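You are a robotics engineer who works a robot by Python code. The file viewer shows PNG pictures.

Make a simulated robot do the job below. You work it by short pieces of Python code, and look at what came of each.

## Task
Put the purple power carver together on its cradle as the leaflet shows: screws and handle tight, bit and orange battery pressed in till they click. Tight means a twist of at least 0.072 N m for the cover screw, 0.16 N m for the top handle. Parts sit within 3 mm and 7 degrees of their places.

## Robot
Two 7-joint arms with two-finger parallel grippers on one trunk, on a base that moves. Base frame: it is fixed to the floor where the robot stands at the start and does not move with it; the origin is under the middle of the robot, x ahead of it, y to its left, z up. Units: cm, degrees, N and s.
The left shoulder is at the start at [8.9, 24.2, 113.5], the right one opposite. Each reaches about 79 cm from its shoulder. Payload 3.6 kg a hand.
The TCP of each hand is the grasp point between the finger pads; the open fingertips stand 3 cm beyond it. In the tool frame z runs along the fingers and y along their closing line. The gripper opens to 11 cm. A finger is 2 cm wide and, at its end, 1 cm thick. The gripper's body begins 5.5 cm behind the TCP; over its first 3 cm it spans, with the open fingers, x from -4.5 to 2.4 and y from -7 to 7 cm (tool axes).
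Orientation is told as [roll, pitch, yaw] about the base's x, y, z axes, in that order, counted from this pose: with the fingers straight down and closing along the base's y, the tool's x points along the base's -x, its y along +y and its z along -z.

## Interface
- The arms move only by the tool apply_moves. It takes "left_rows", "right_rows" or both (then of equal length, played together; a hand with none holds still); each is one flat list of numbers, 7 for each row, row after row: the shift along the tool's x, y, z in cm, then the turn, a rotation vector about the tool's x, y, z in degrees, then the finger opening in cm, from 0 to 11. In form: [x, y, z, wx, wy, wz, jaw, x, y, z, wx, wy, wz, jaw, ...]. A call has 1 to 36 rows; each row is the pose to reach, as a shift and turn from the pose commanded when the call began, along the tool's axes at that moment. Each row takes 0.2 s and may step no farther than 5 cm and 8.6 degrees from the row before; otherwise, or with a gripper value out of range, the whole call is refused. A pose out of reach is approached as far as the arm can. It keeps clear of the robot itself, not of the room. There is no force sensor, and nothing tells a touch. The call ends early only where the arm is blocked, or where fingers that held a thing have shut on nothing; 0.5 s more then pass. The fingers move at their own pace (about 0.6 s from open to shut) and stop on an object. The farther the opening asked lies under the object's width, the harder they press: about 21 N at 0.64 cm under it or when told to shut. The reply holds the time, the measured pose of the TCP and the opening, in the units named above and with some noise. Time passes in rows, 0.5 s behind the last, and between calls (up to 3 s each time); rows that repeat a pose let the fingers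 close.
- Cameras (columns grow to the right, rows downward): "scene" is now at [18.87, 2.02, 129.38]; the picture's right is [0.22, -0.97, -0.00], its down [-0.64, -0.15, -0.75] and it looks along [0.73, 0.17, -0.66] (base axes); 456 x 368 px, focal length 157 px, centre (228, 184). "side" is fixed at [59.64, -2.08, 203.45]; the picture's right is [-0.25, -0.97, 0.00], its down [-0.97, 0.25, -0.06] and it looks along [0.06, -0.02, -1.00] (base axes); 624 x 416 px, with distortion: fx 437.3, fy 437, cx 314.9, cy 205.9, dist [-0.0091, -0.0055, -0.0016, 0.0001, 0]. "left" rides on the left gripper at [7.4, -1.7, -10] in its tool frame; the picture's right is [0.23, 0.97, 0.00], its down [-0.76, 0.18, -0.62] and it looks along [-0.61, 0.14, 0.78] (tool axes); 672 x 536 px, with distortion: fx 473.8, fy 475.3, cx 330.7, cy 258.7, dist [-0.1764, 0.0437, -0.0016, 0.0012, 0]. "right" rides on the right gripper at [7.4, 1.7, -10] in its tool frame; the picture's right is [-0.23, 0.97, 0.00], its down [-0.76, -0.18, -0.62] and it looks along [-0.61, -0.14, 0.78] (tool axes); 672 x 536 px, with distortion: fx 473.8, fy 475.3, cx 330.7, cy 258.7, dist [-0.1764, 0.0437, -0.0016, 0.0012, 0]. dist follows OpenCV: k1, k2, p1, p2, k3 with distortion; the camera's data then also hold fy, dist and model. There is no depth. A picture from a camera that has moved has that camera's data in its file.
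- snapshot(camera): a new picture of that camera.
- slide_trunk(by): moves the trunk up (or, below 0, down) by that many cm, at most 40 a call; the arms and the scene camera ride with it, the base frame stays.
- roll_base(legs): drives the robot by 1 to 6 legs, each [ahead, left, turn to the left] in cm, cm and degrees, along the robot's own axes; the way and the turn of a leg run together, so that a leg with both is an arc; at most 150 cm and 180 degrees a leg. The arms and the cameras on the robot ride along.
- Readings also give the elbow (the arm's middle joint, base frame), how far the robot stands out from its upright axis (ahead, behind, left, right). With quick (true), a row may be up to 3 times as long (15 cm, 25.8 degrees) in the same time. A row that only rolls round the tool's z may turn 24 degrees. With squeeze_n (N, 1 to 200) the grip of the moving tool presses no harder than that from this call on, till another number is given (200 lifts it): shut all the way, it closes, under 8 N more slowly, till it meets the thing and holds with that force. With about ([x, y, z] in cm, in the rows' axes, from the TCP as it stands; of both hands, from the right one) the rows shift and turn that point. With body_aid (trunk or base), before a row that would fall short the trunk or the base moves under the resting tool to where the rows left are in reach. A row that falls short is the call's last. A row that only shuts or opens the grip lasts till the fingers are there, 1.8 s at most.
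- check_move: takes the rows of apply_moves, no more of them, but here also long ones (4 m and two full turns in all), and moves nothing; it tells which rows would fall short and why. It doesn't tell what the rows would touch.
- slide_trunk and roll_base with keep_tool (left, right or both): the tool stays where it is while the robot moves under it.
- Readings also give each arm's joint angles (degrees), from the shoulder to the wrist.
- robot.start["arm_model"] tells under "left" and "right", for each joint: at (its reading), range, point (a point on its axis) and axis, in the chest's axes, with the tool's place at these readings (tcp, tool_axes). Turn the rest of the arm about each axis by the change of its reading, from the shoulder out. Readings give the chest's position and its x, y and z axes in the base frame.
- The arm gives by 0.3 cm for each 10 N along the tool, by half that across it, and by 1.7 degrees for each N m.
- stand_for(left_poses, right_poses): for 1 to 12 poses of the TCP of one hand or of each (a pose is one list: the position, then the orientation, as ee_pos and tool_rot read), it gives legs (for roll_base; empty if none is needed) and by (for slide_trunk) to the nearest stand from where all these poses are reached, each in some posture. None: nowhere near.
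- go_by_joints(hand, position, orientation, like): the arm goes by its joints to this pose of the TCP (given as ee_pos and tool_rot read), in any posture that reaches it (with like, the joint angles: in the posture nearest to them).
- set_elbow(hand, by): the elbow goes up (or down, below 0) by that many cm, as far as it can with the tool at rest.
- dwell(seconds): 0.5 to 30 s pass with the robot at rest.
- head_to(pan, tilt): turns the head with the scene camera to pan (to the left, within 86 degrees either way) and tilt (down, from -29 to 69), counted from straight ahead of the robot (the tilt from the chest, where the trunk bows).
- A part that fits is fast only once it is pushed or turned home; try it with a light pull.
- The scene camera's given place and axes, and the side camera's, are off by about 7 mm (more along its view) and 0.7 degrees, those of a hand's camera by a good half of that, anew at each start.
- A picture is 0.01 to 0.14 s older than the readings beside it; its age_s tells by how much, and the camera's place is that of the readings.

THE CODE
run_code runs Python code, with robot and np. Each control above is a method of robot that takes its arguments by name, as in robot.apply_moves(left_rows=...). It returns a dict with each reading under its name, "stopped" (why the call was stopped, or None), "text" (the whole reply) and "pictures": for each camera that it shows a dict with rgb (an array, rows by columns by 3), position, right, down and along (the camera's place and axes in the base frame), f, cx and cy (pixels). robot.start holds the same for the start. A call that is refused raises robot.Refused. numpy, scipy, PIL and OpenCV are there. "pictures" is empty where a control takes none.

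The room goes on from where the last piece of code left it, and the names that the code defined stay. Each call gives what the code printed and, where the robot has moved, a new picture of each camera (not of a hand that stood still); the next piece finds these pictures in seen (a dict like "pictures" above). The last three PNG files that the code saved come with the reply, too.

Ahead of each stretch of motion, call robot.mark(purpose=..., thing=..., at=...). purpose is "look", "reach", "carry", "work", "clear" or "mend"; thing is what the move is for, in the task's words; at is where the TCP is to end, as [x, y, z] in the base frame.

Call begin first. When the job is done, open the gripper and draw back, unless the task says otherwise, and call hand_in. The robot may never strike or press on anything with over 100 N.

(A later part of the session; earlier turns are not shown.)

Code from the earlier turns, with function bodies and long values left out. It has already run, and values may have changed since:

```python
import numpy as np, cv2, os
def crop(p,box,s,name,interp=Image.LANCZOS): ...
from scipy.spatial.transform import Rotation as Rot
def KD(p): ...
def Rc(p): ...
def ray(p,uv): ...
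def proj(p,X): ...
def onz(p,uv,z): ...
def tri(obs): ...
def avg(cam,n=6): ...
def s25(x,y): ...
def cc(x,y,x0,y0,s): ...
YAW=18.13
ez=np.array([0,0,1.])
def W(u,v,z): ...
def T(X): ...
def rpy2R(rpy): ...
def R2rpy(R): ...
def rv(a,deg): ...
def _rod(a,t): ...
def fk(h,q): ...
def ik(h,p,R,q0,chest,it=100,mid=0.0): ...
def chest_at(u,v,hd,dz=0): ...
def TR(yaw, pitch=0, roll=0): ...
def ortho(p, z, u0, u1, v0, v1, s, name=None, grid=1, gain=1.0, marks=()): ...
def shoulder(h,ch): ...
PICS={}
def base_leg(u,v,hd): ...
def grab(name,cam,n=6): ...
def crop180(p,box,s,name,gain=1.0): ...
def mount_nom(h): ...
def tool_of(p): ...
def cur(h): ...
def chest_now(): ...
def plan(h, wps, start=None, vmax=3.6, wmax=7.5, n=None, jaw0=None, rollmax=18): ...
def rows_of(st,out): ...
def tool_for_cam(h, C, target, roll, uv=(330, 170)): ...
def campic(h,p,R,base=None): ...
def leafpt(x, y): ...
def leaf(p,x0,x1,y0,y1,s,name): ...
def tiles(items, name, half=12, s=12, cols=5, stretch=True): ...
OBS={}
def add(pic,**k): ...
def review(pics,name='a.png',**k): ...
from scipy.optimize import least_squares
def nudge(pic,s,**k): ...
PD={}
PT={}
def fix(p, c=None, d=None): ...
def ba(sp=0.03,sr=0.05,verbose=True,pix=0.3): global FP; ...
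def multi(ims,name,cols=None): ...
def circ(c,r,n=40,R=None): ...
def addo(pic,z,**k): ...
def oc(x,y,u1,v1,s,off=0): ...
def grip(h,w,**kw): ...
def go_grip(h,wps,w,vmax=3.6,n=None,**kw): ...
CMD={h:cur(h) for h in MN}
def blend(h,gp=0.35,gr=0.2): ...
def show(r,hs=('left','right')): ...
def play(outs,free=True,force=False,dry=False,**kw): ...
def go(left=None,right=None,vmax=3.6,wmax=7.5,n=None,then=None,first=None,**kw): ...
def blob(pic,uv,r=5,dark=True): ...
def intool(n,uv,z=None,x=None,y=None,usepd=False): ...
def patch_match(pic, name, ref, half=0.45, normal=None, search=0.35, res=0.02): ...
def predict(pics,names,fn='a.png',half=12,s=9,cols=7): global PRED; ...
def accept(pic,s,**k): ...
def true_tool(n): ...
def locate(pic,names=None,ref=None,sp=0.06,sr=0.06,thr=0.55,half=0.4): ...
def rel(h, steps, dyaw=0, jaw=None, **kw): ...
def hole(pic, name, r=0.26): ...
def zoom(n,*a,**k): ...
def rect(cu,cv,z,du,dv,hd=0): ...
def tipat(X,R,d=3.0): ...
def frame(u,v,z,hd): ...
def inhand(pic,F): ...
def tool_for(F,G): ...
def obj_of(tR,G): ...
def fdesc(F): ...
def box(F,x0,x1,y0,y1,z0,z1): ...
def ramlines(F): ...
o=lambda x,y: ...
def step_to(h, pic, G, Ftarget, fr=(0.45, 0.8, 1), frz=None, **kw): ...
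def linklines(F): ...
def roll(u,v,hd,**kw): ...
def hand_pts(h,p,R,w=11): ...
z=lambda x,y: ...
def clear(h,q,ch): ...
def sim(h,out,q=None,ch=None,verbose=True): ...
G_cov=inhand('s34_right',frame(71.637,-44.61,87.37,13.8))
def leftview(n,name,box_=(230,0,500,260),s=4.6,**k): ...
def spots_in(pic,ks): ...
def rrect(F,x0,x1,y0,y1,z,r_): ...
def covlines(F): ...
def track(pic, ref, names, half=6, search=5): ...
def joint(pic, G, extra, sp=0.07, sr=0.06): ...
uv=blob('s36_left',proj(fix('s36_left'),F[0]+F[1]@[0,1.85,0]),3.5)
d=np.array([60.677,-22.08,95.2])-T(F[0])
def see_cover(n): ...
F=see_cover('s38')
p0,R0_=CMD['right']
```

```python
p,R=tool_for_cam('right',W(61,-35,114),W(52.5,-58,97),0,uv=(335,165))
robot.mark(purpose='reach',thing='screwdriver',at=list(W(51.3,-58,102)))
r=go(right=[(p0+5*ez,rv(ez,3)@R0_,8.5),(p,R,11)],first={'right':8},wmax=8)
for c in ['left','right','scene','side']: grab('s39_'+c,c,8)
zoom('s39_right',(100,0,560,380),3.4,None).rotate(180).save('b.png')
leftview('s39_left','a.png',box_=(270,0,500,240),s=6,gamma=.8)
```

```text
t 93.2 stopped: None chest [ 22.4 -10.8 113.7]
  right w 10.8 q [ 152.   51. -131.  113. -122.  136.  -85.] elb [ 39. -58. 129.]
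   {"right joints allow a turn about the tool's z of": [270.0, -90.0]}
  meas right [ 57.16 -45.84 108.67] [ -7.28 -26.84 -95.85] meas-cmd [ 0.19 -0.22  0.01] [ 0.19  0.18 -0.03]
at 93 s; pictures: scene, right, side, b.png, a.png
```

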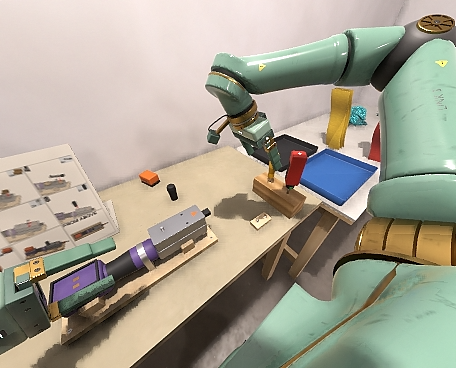

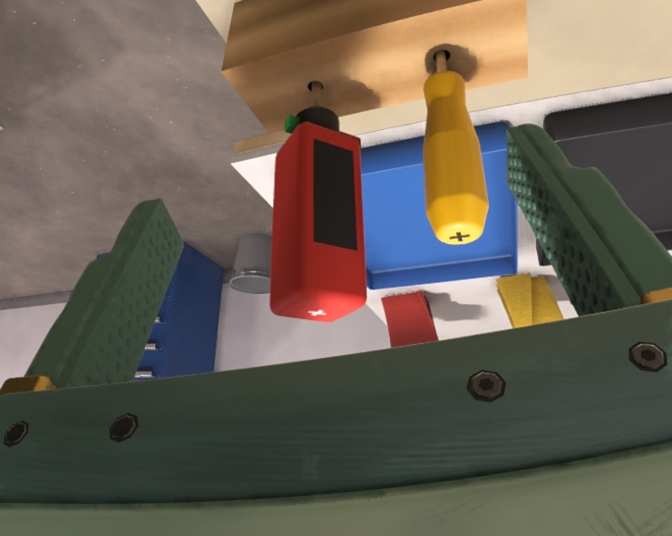

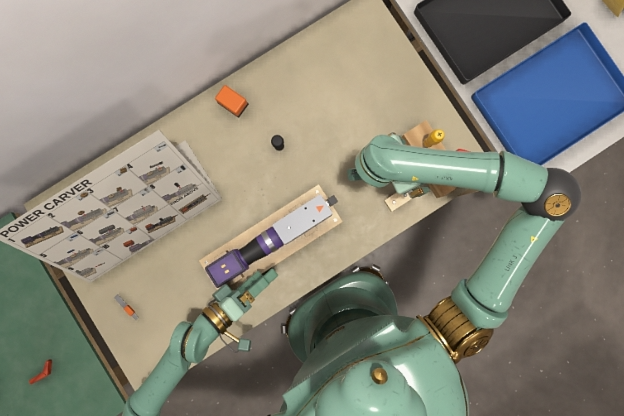

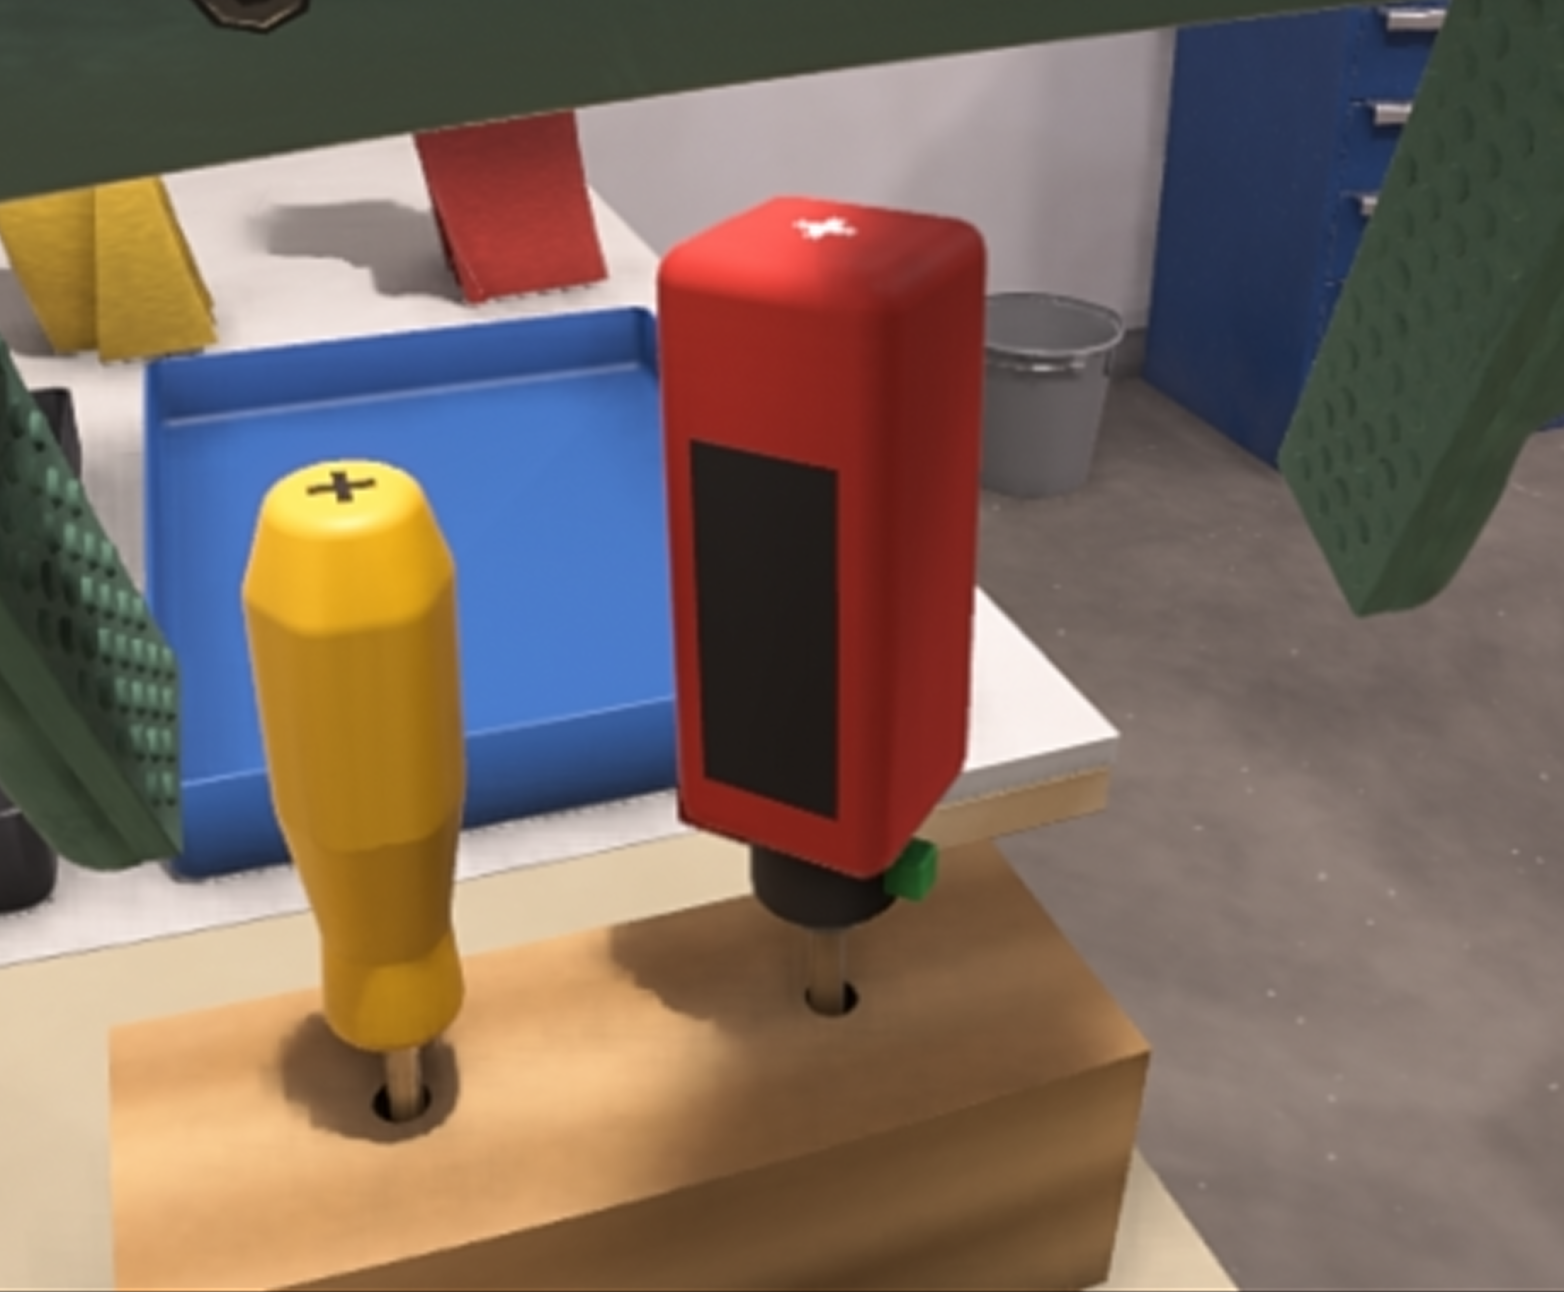

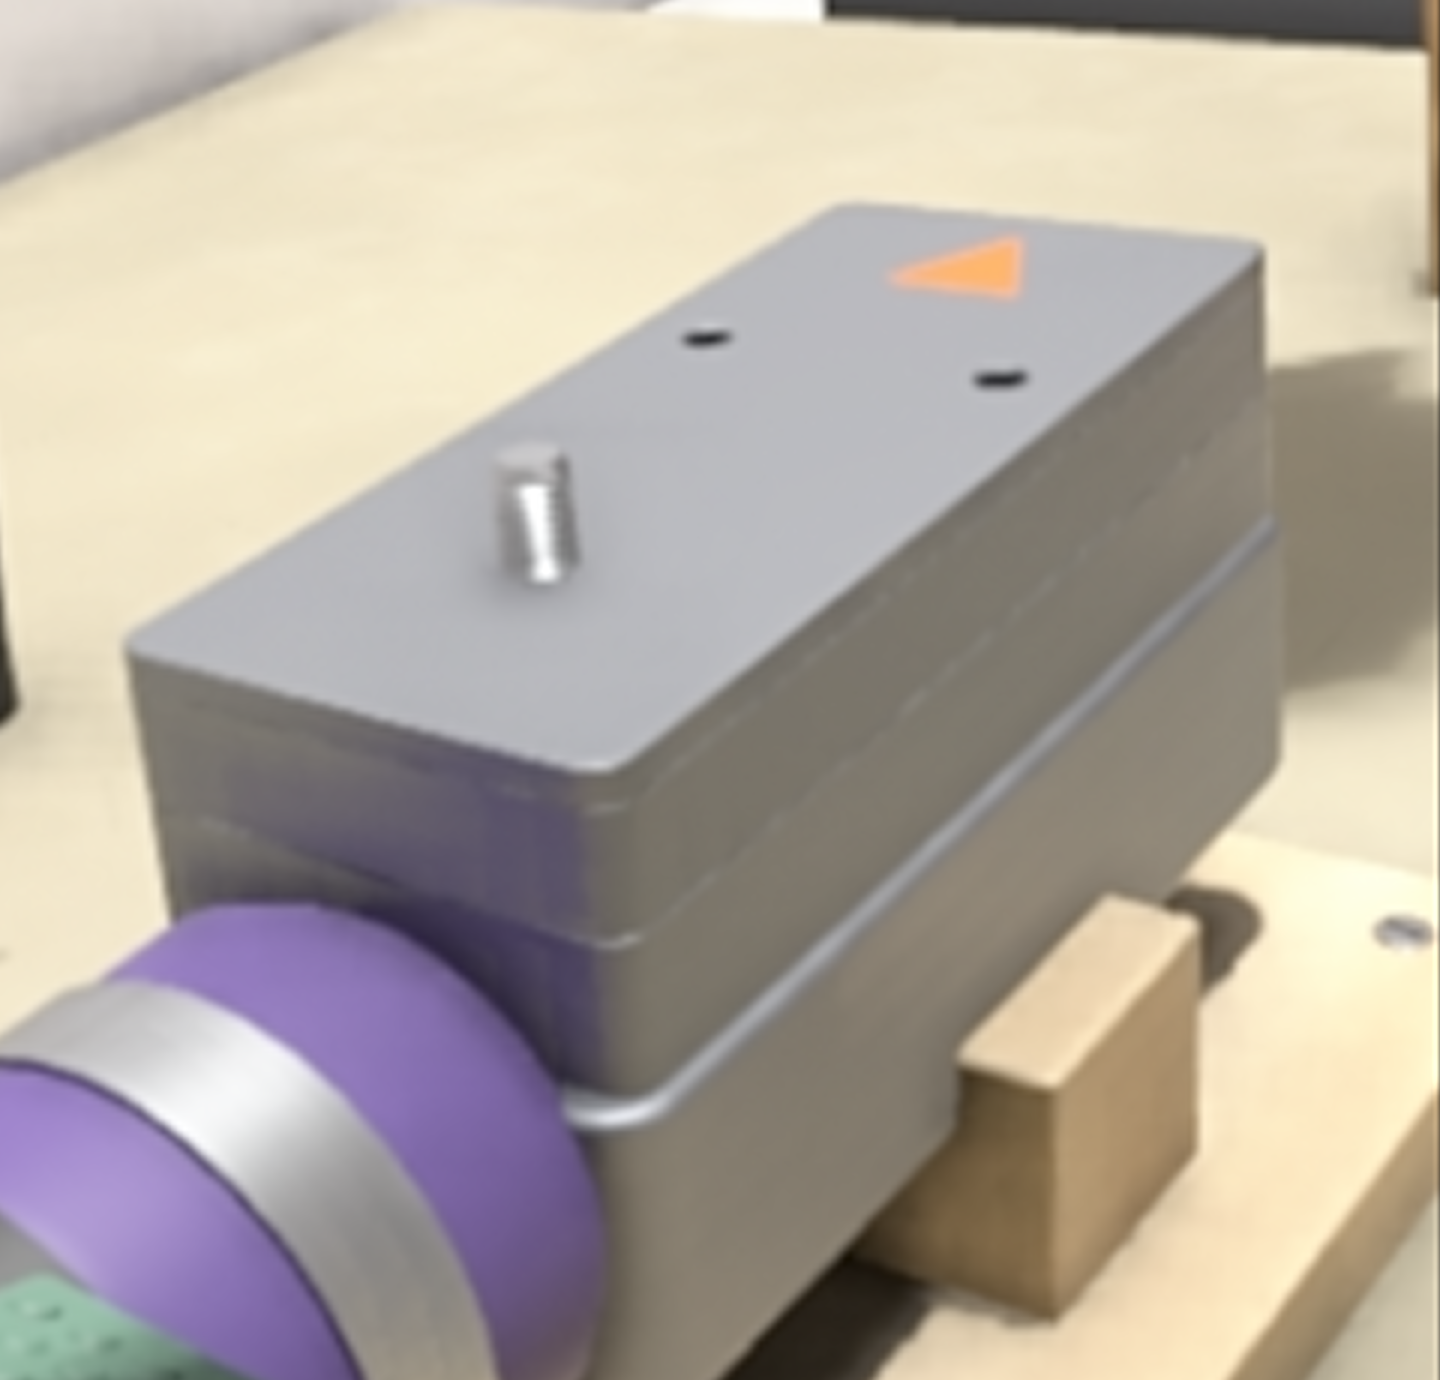

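```python
print(list(PICS.keys()))
print({k:np.round(T(v),2).tolist() for k,v in PT.items()})
print(cur('right'),cur('left'))
```

```text
['s0_side', 's0_scene', 's0_left', 's0_right', 's1_left', 's1_right', 's1_scene', 's1_side', 's2_left', 's2_right', 's2_side', 's2_scene', 's3_left', 's3_right', 's4_right', 's5_right', 's6_right', 's7_right', 's8_right', 's9_right', 's10_right', 's11_right', 's12_right', 's13_right', 's14_right', 's15_right', 's16_right', 's17_right', 's18_right', 's19_right', 's20_right', 's21_right', 's22_right', 's22_scene', 's23_right', 's24_right', 's25_right', 's25_left', 's25_side', 's26_left', 's27_left', 's28_left', 's29_left', 's30_left', 's31_left', 's31_right', 's31_scene', 's31_side', 's32_left', 's32_right', 's33_right', 's33_scene', 's33_side', 's33_left', 's34_scene', 's34_side', 's34_left', 's34_right', 's35_left', 's35_right', 's35_side', 's36_left', 's36_right', 's37_left', 's37_right', 's38_left', 's38_right', 's39_left', 's39_right', 's39_scene', 's39_side']
{'batNL': [94.1, -20.22, 84.02], 'bayFL': [63.65, 6.83, 93.84], 'bayFR': [63.53, -1.19, 93.97], 'bossF': [62.53, -22.08, 94.48], 'bossN': [58.82, -22.07, 94.47], 'cNL': [54.79, 9.32, 85.79], 'cNR': [54.65, -28.6, 85.7], 'covL': [71.18, -42.93, 87.38], 'covR': [72.04, -46.49, 87.38], 'csNL': [56.25, 7.82, 85.89], 'csNR': [56.18, -27.19, 85.78], 'goldF': [61.54, 2.82, 93.51], 'goldN': [59.92, 2.82, 93.56], 'gpin': [86.39, -17.79, 86.64], 'lh1': [52.44, 16.8, 84.9], 'lh2': [54.81, 19.74, 84.83], 'link': [53.62, 18.27, 84.86], 'lstand': [96.74, -4.66, 84.31], 'pinFL': [62.95, -13.53, 92.08], 'pinNL': [58.47, -13.52, 92.11], 'rhFL': [99.27, -27.72, 85.38], 'rhFR': [100.12, -29.48, 85.36], 'rpin': [91.47, -32.43, 86.21], 'scr1': [51.59, -42.88, 86.45], 'scr2': [51.56, -46.48, 86.43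], 'gc': [86.26, -16.95, 85.17], 'gt0': [88.53, -17.06, 85.25], 'gt2': [88.15, -18.25, 85.18], 'gt8': [84.98, -18.82, 85.18], 'gt9': [84.52, -18.44, 85.17], 'pinFR': [62.9, -26.46, 92.05], 'pinNR': [58.39, -26.47, 91.97], 'pkFL': [62.21, -23.24, 91.92], 'pkFR': [62.31, -26.35, 91.78], 'pkNL': [59.02, -23.22, 91.83], 'pkNR': [58.99, -26.32, 91.83], 'sp1': [77.14, -17.6, 84.02], 'sp2': [76.1, -15.24, 84.01], 'sp3': [74.67, -19.85, 84.03], 'sp4': [72.47, -14.47, 84.01], 'sp5': [69.79, -14.43, 84.01], 'sp6': [70.59, -20.81, 84.02], 'gd1': [94.55, -50.49, 85.68], 'gd2': [92.04, -52.4, 85.74], 'csFR': [65.19, -27.17, 85.85], 'rbNL': [97.26, -28.67, 84.0], 'rhNR': [98.07, -30.46, 85.3]}
(array([ 68.583, -25.78 , 108.667]), array([[-0.19 ,  0.981, -0.028],
       [ 0.872,  0.155, -0.465],
       [-0.451, -0.113, -0.885]])) (array([ 52.411,  13.034, 102.272]), array([[-0.904, -0.02 ,  0.427],
       [-0.399,  0.398, -0.826],
       [-0.154, -0.917, -0.368]]))
at 93 s; pictures: none, as the robot has not moved
```

```python
from PIL import Image
p=PICS['s39_right']
Image.fromarray(np.clip(p['rgb'],0,255).astype(np.uint8)).resize((1344,1072),Image.BICUBIC).save('a.png')
```

```text
at 93 s; pictures: a.png
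```

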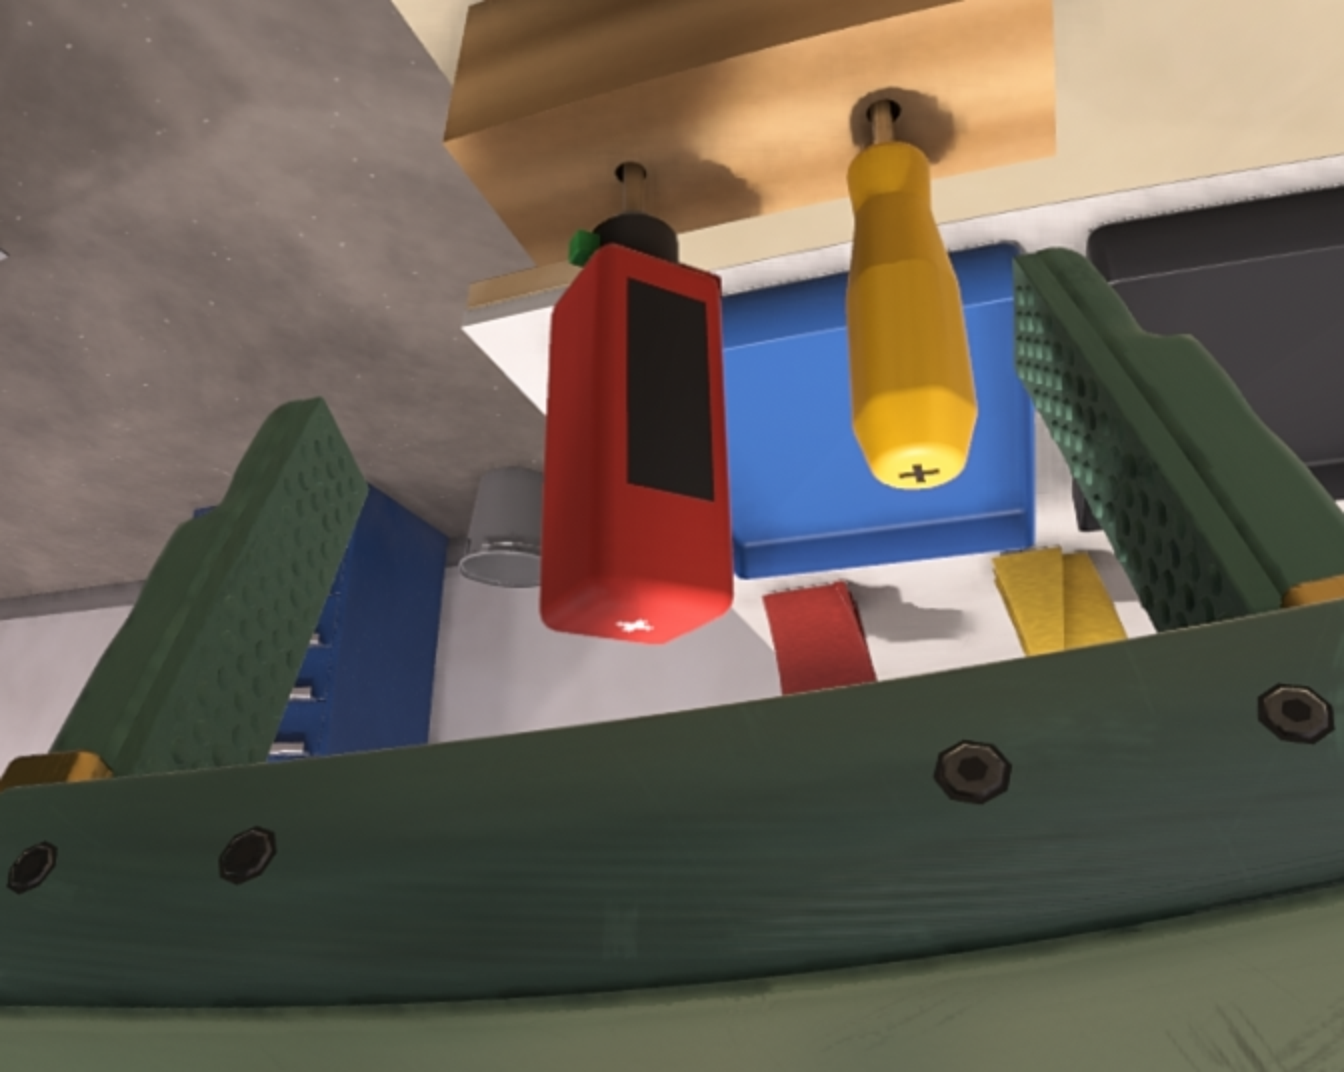

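```python
def sv(n,name,s=2):
    p=PICS[n]; im=Image.fromarray(np.clip(p['rgb'],0,255).astype(np.uint8)); im.resize((im.width*s,im.height*s),Image.BICUBIC).save(name)
sv('s2_left','a.png'); sv('s3_left','b.png'); sv('s39_side','c.png')
```

```text
at 93 s; pictures: a.png, b.png, c.png
```

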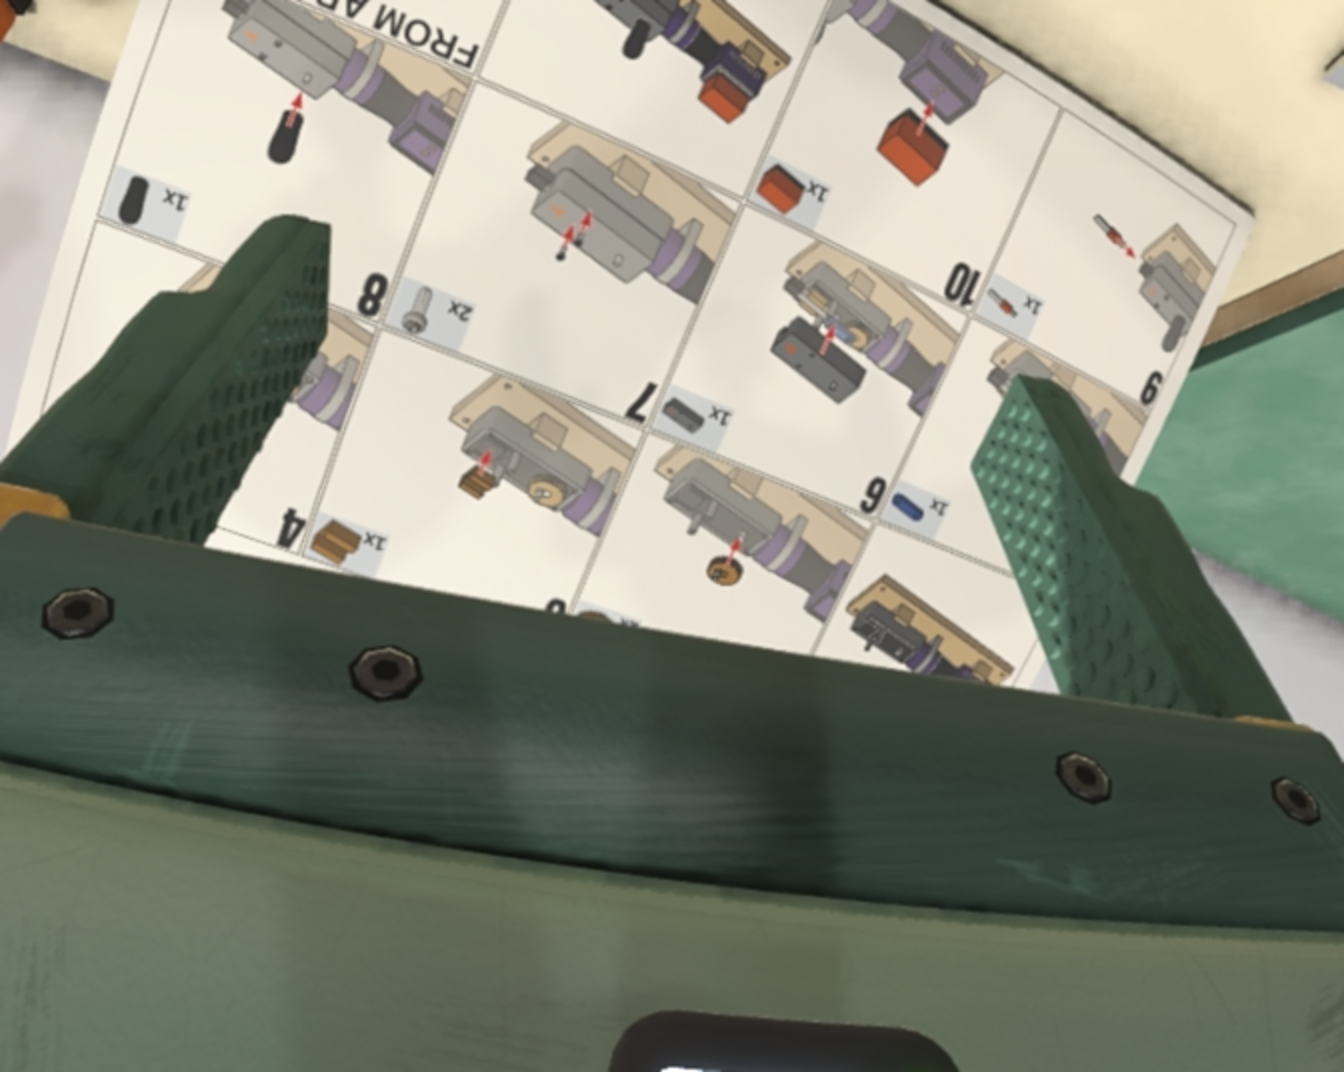

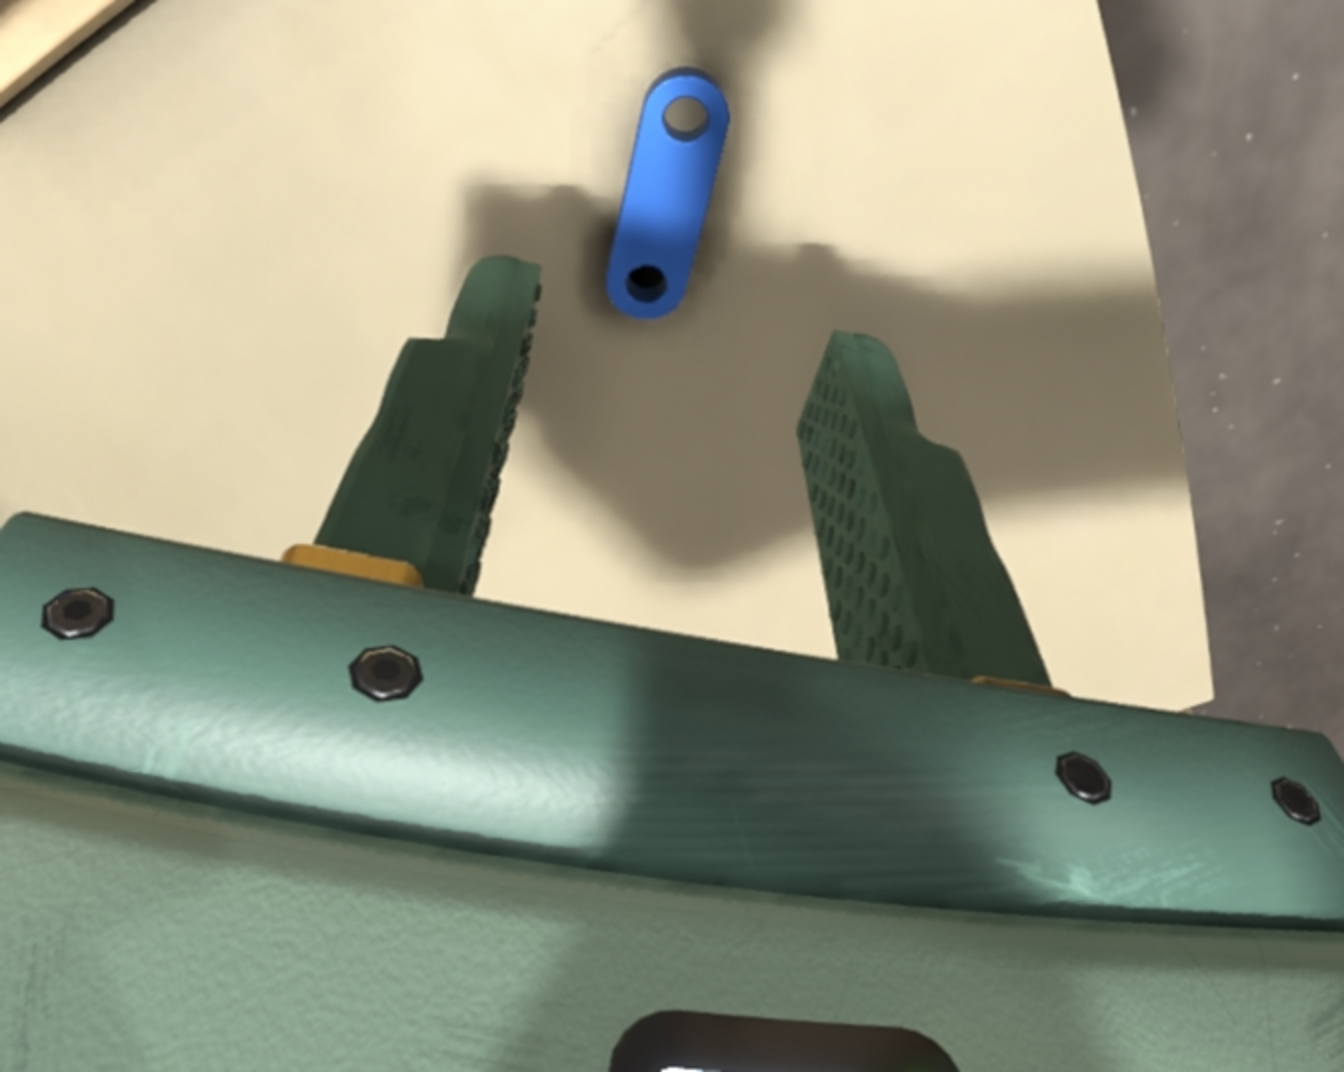

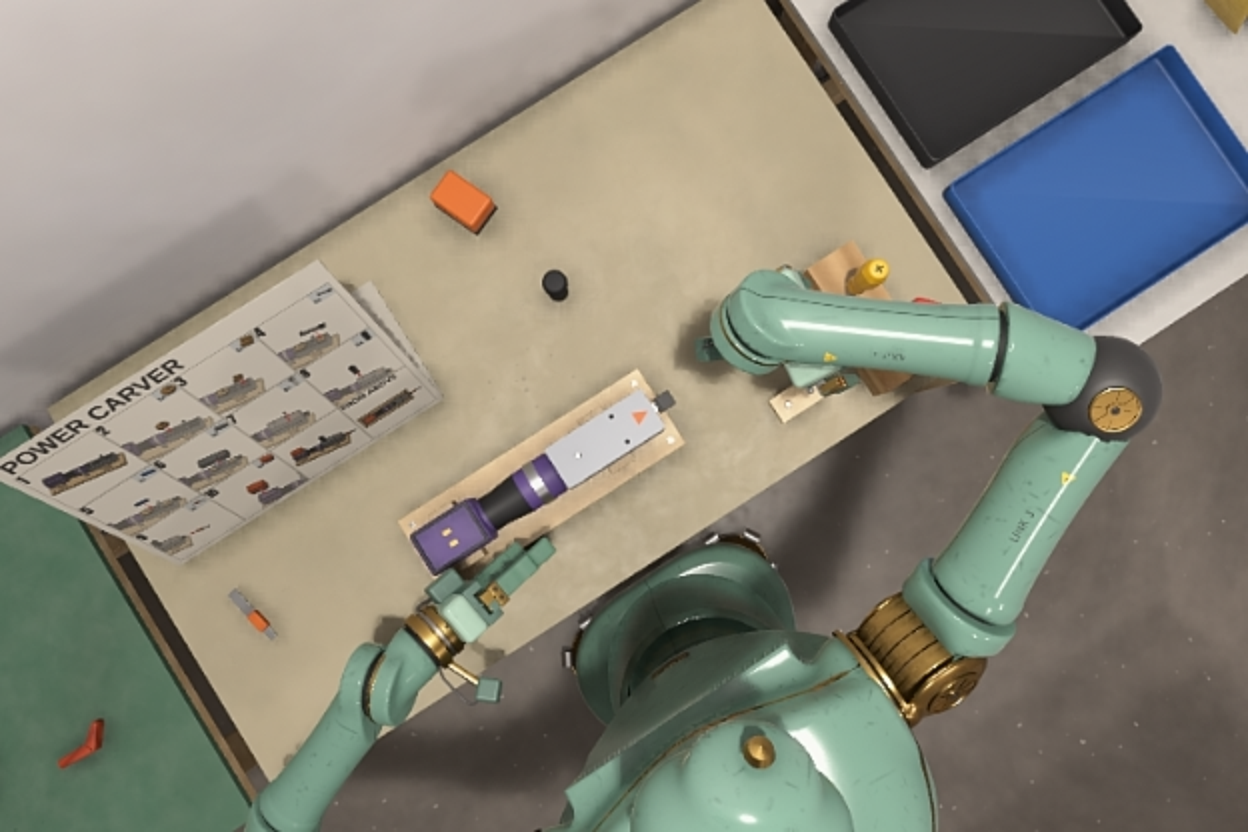

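```python
zoom('s39_right',(250,60,390,200),8,'a.png',gain=1.3)
zoom('s39_right',(250,200,390,340),8,'b.png',gain=1.3)
sv('s39_scene','c.png',3)
```

```text
at 93 s; pictures: a.png, b.png, c.png
```

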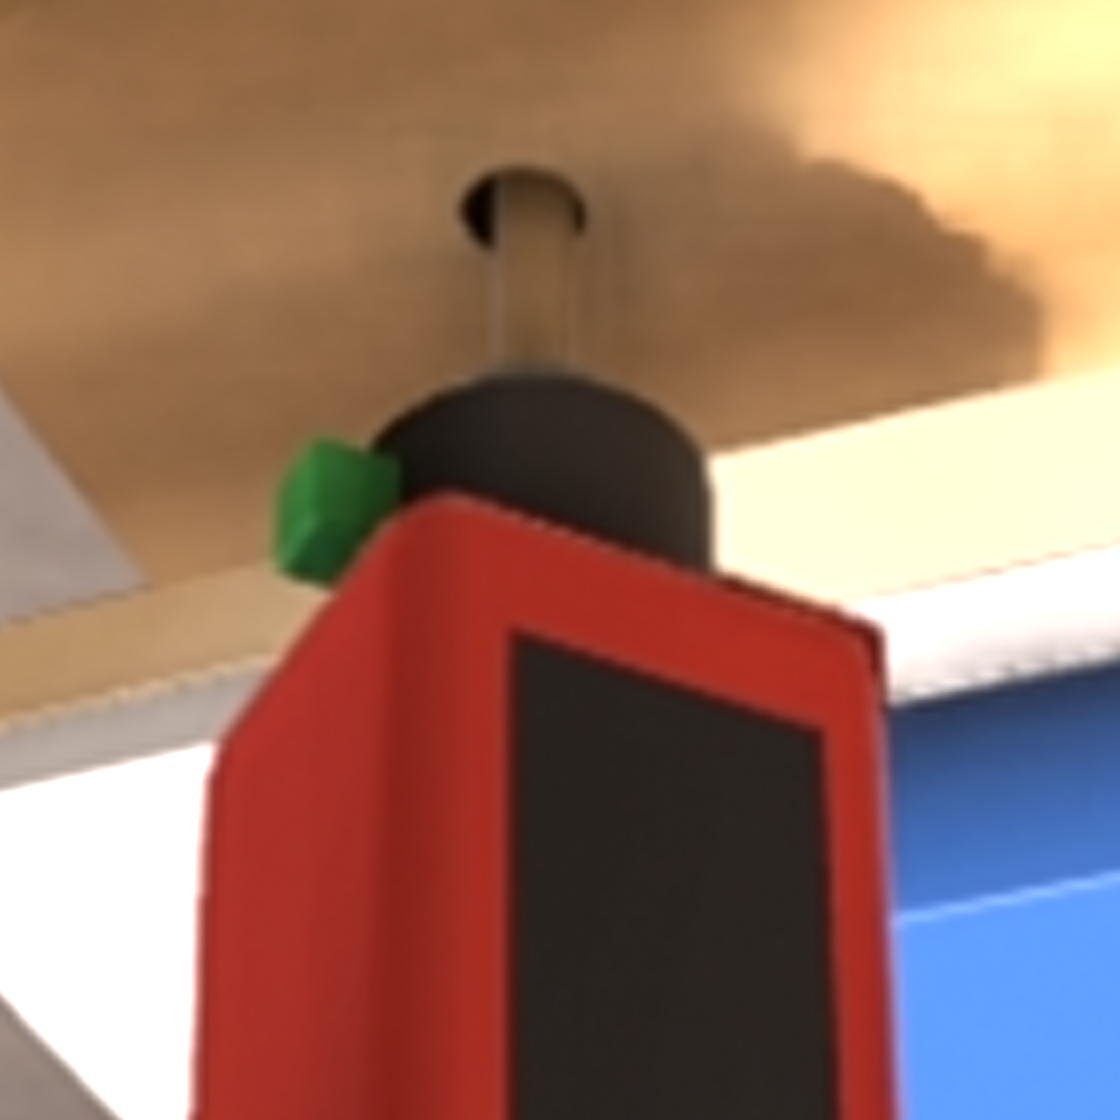

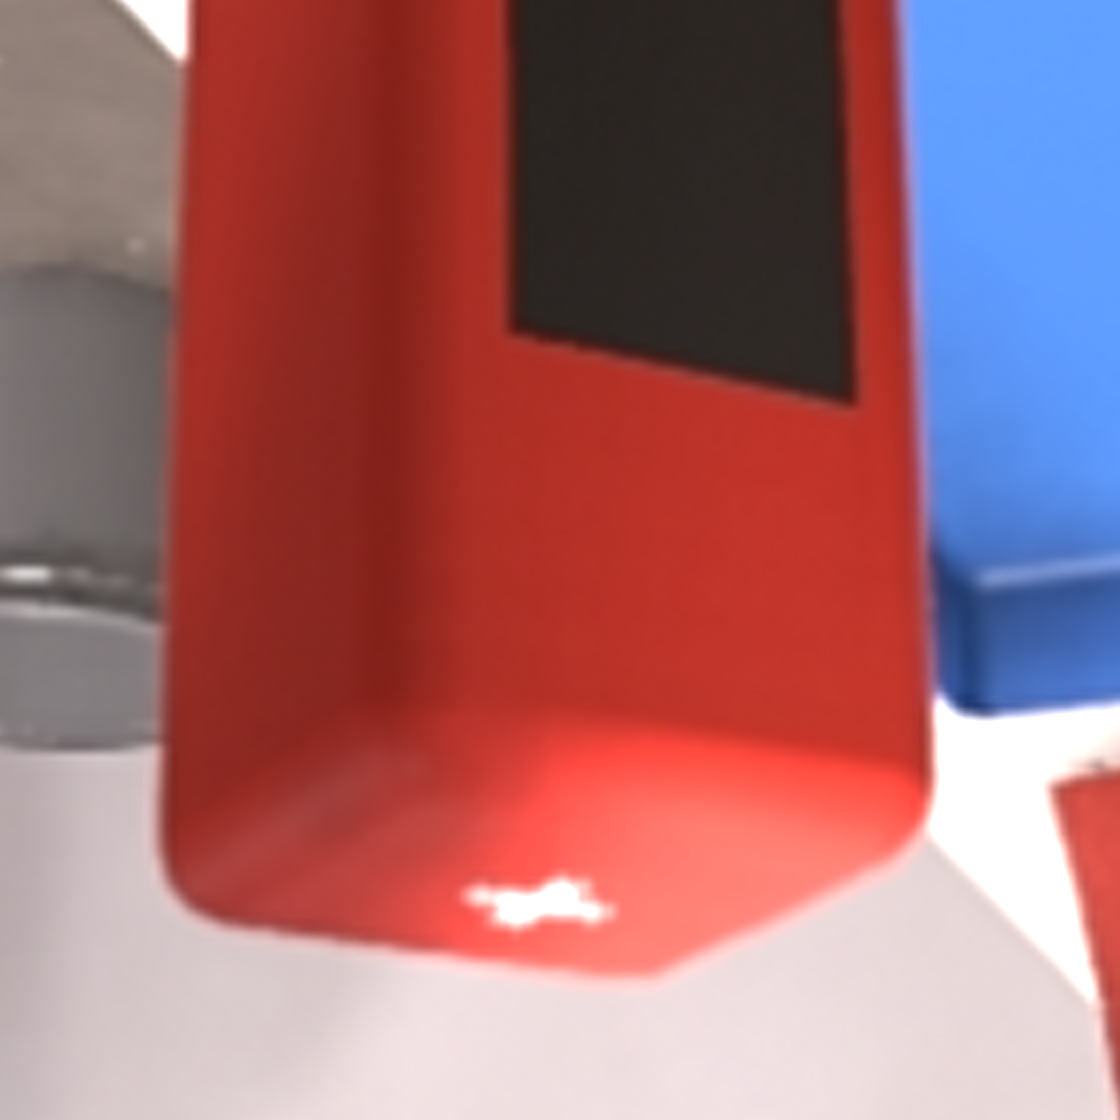

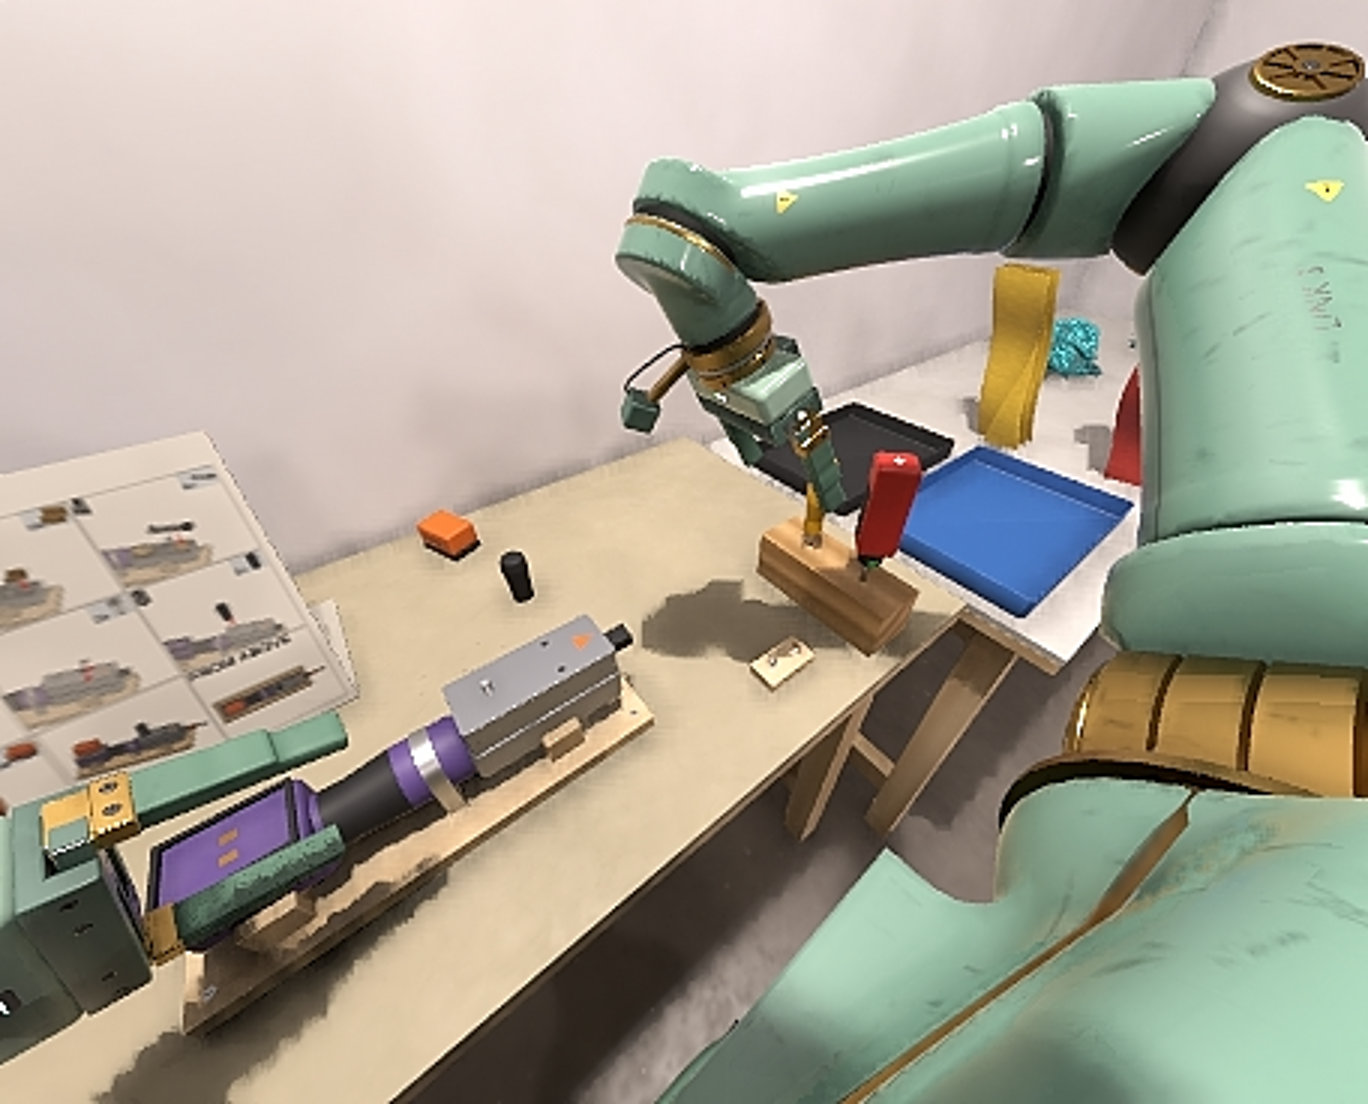

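```python
q=fix('s39_right')
top=cc(540,903,250,200,8)
X,e=tri([(q,top),(fix('s0_side'),cc(470,336,380,100,5.5))]); print('top',T(X),e)
X2,e=tri([(q,top),(fix('s39_scene'),cc(900,462,0,0,3))]); print('top scene',T(X2),e)
b=onz(q,cc(470,7,0,0,2),84.03); print('stand bottom corner',T(b))
# top corner over it
zs=np.arange(86,93,.01); d=[np.linalg.norm(proj(q,np.r_[b[:2],z])-cc(444,141,0,0,2)) for z in zs]; zst=zs[np.argmin(d)]; print(zst,min(d))
hc=cc(523,212,250,60,8)
for z in (89,89.5,zst): print(z,'red hole',T(onz(q,hc,z)),'yellow',T(onz(q,cc(883,111,0,0,2),z)), np.linalg.norm(onz(q,cc(461,212,250,60,8),z)-onz(q,cc(586,212,250,60,8),z)))
print('left cam sees',proj(fix('s39_left'),X),proj(fix('s39_left'),onz(q,hc,zst)))
sv('s39_left','a.png')
```

```text
top [ 51.652 -57.504 106.555] [array([-5.3, -0.8]), array([-0.2, -1.3])]
top scene [ 51.884 -57.389 106.35 ] [array([-2. , -5.5]), array([ 0.3, -1.1])]
stand bottom corner [ 46.278 -53.743  84.03 ]
90.8800000000025 0.32907298329372736
89 red hole [ 50.616 -59.133  89.   ] yellow [ 59.839 -59.119  89.   ] 1.143450962450496
89.5 red hole [ 50.829 -58.652  89.5  ] yellow [ 59.867 -58.638  89.5  ] 1.1204894535337737
90.8800000000025 red hole [ 51.417 -57.326  90.88 ] yellow [ 59.944 -57.313  90.88 ] 1.0571156889234872
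left cam sees [ 120.139 -127.93 ] [ 265.943 -126.029]
at 93 s; pictures: a.png
```

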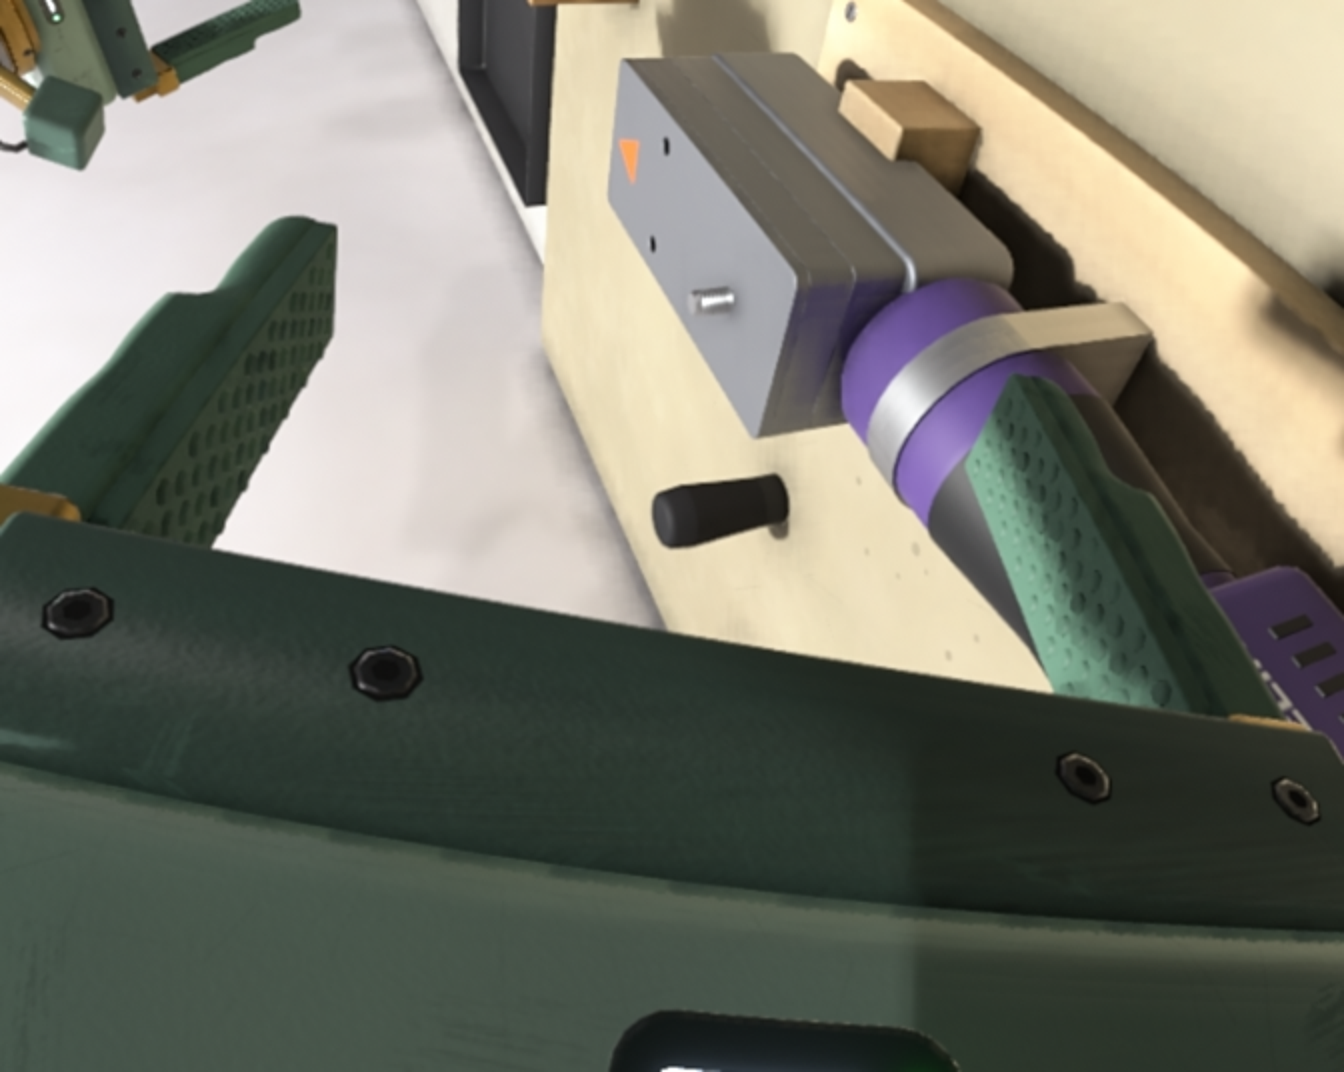

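```python
padpx=np.array([cc(511,627,250,60,8),cc(822,731,250,60,8),cc(858,408,250,200,8),cc(509,333,250,200,8)])
shank=[cc(533,215,250,60,8),cc(532,350,250,60,8)]
def dframe(x):
    R=rv(ez,YAW)@Rot.from_rotvec([x[3],x[4],0],degrees=True).as_matrix()@rv(ez,x[5]); return W(*x[:3]),R
def res(x):
    o,R=dframe(x); a,w,z0,z1,s0,s1=x[6:]
    P=np.array([[a,w,z0],[a,-w,z0],[a,-w,z1],[a,w,z1],[0,0,0],[0,0,s0],[0,0,s1]])@R.T+o
    r=(proj(q,P)-np.vstack([padpx,top,shank])).ravel()/.3
    h=T(P[5]); return np.r_[r,(h-[51.45,-57.3,90.9])/[.15,.15,.05],x[3:5]/1.5]
s=least_squares(res,[51.9,-57.4,106.5,0,0,45,1.8,1.1,-9,-3,-15.6,-14]); print(s.x.round(2),2*s.cost)
xd=s.x.copy()
o,R=dframe(xd)
def bx(a,b,z0,z1,o,R):
    c=np.array([[a,b],[a,-b],[-a,-b],[-a,b],[a,b]]); L=[np.c_[c,[z]*5] for z in(z0,z1)]+[np.array([[*k,z0],[*k,z1]]) for k in c[:4]]
    return [l@R.T+o for l in L]
zoom('s39_right',(230,60,430,340),4,'a.png',gain=1.3,lines=[(l,1) for l in bx(xd[6],xd[6],0,-10.5,o,R)])
```

```text
[ 51.93 -57.58 106.6    0.79   1.6   40.04   2.1    1.3   -9.46  -3.02 -15.71 -14.21] 2.8572756979926717
at 93 s; pictures: a.png
```

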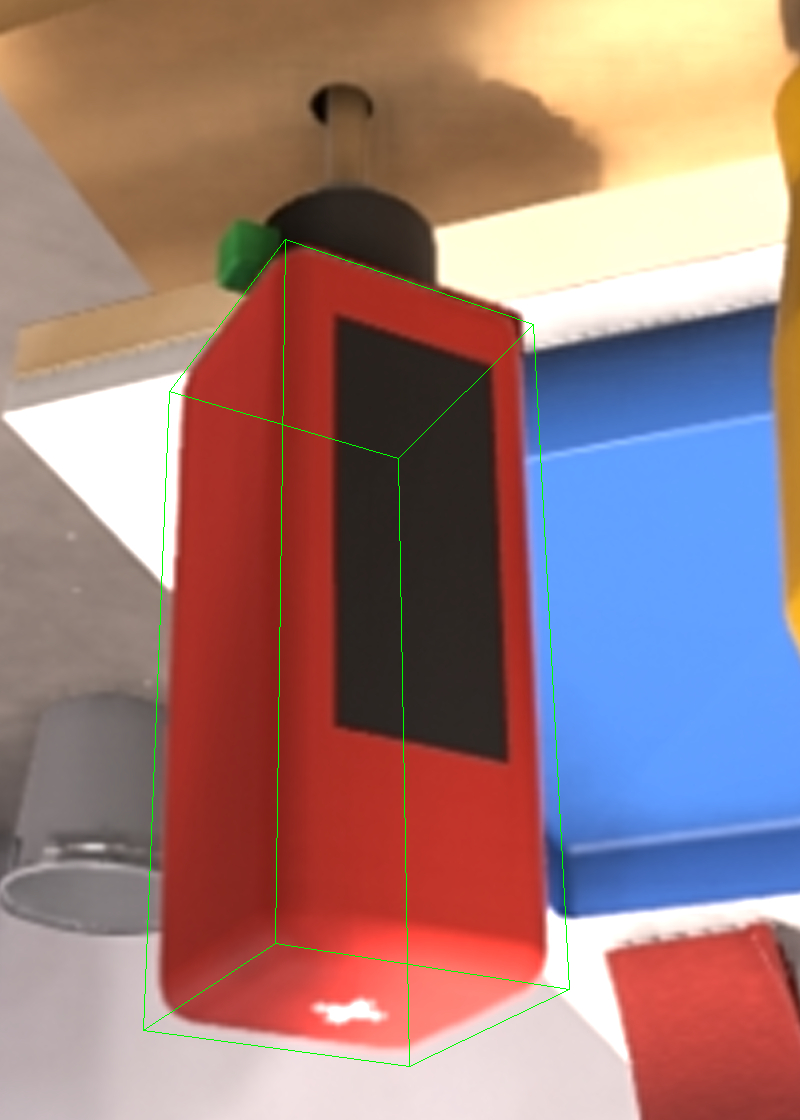

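```python
Dtop,DR=dframe(xd)
ax=DR[:,2]; lean=Rot.from_rotvec(np.cross(ez,ax)).as_matrix()
Rg=lean@TR(-50)
way=[(W(54.2,-52.5,111.3),TR(-72,11),8.5),(Dtop+ax*3.8,Rg,7.5),(Dtop+ax*0.3,Rg,7.5)]
go(right=way,vmax=2.6,dry=True)
out=plan('right',way,start=CMD['right'],vmax=2.6,wmax=7.5,n=None,jaw0=10.8)[1]
for p,R,j in out: print(T(p).round(1),R2rpy(rv(ez,-YAW)@R).round(0),round(j,1),[T(p+R@[0,sg*j/2,3]).round(1).tolist() for sg in(-1,1)])
```

```text
11 rows; every row is in reach
  sim right [ 166.   91. -130.  112. -142.  151. -168.] err 1.46 elbow [ 27. -66. 114.] min elbow z 114 clear {'red': 9.9, 'yellow': 17.3}
[ 56.8 -46.2 109. ] [ -7. -26. -94.] 10.6 [[51.1, -46.8, 106.9], [61.6, -48.1, 105.7]]
[ 56.2 -47.7 109.9] [ -6. -22. -89.] 10.2 [[50.9, -48.7, 107.6], [61.0, -48.9, 106.6]]
[ 55.6 -49.2 110.6] [ -4. -19. -84.] 9.6 [[50.7, -50.6, 108.1], [60.3, -49.8, 107.4]]
[ 55.  -50.7 111.1] [ -3. -15. -79.] 9.1 [[50.5, -52.3, 108.4], [59.5, -50.6, 108.0]]
[ 54.3 -52.2 111.3] [ -0. -12. -73.] 8.6 [[50.4, -54.0, 108.4], [58.6, -51.5, 108.3]]
[ 53.7 -53.8 111.3] [ -1.  -8. -67.] 8.3 [[50.0, -55.9, 108.3], [57.6, -52.6, 108.2]]
[ 52.9 -55.7 111.1] [ -1.  -5. -61.] 8.0 [[49.5, -57.9, 108.2], [56.5, -54.0, 108.0]]
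[ 52.3 -57.2 110.8] [ -1.  -1. -55.] 7.7 [[49.1, -59.5, 107.8], [55.4, -55.1, 107.7]]
[ 52.  -57.6 110.2] [ -1.   2. -50.] 7.5 [[49.1, -60.0, 107.3], [54.8, -55.2, 107.2]]
[ 52.  -57.6 107.9] [ -1.   2. -50.] 7.5 [[49.0, -60.0, 104.9], [54.7, -55.1, 104.8]]
[ 51.9 -57.6 106.9] [ -1.   2. -50.] 7.5 [[49.0, -60.0, 104.0], [54.7, -55.1, 103.9]]
at 93 s; pictures: scene, side
```

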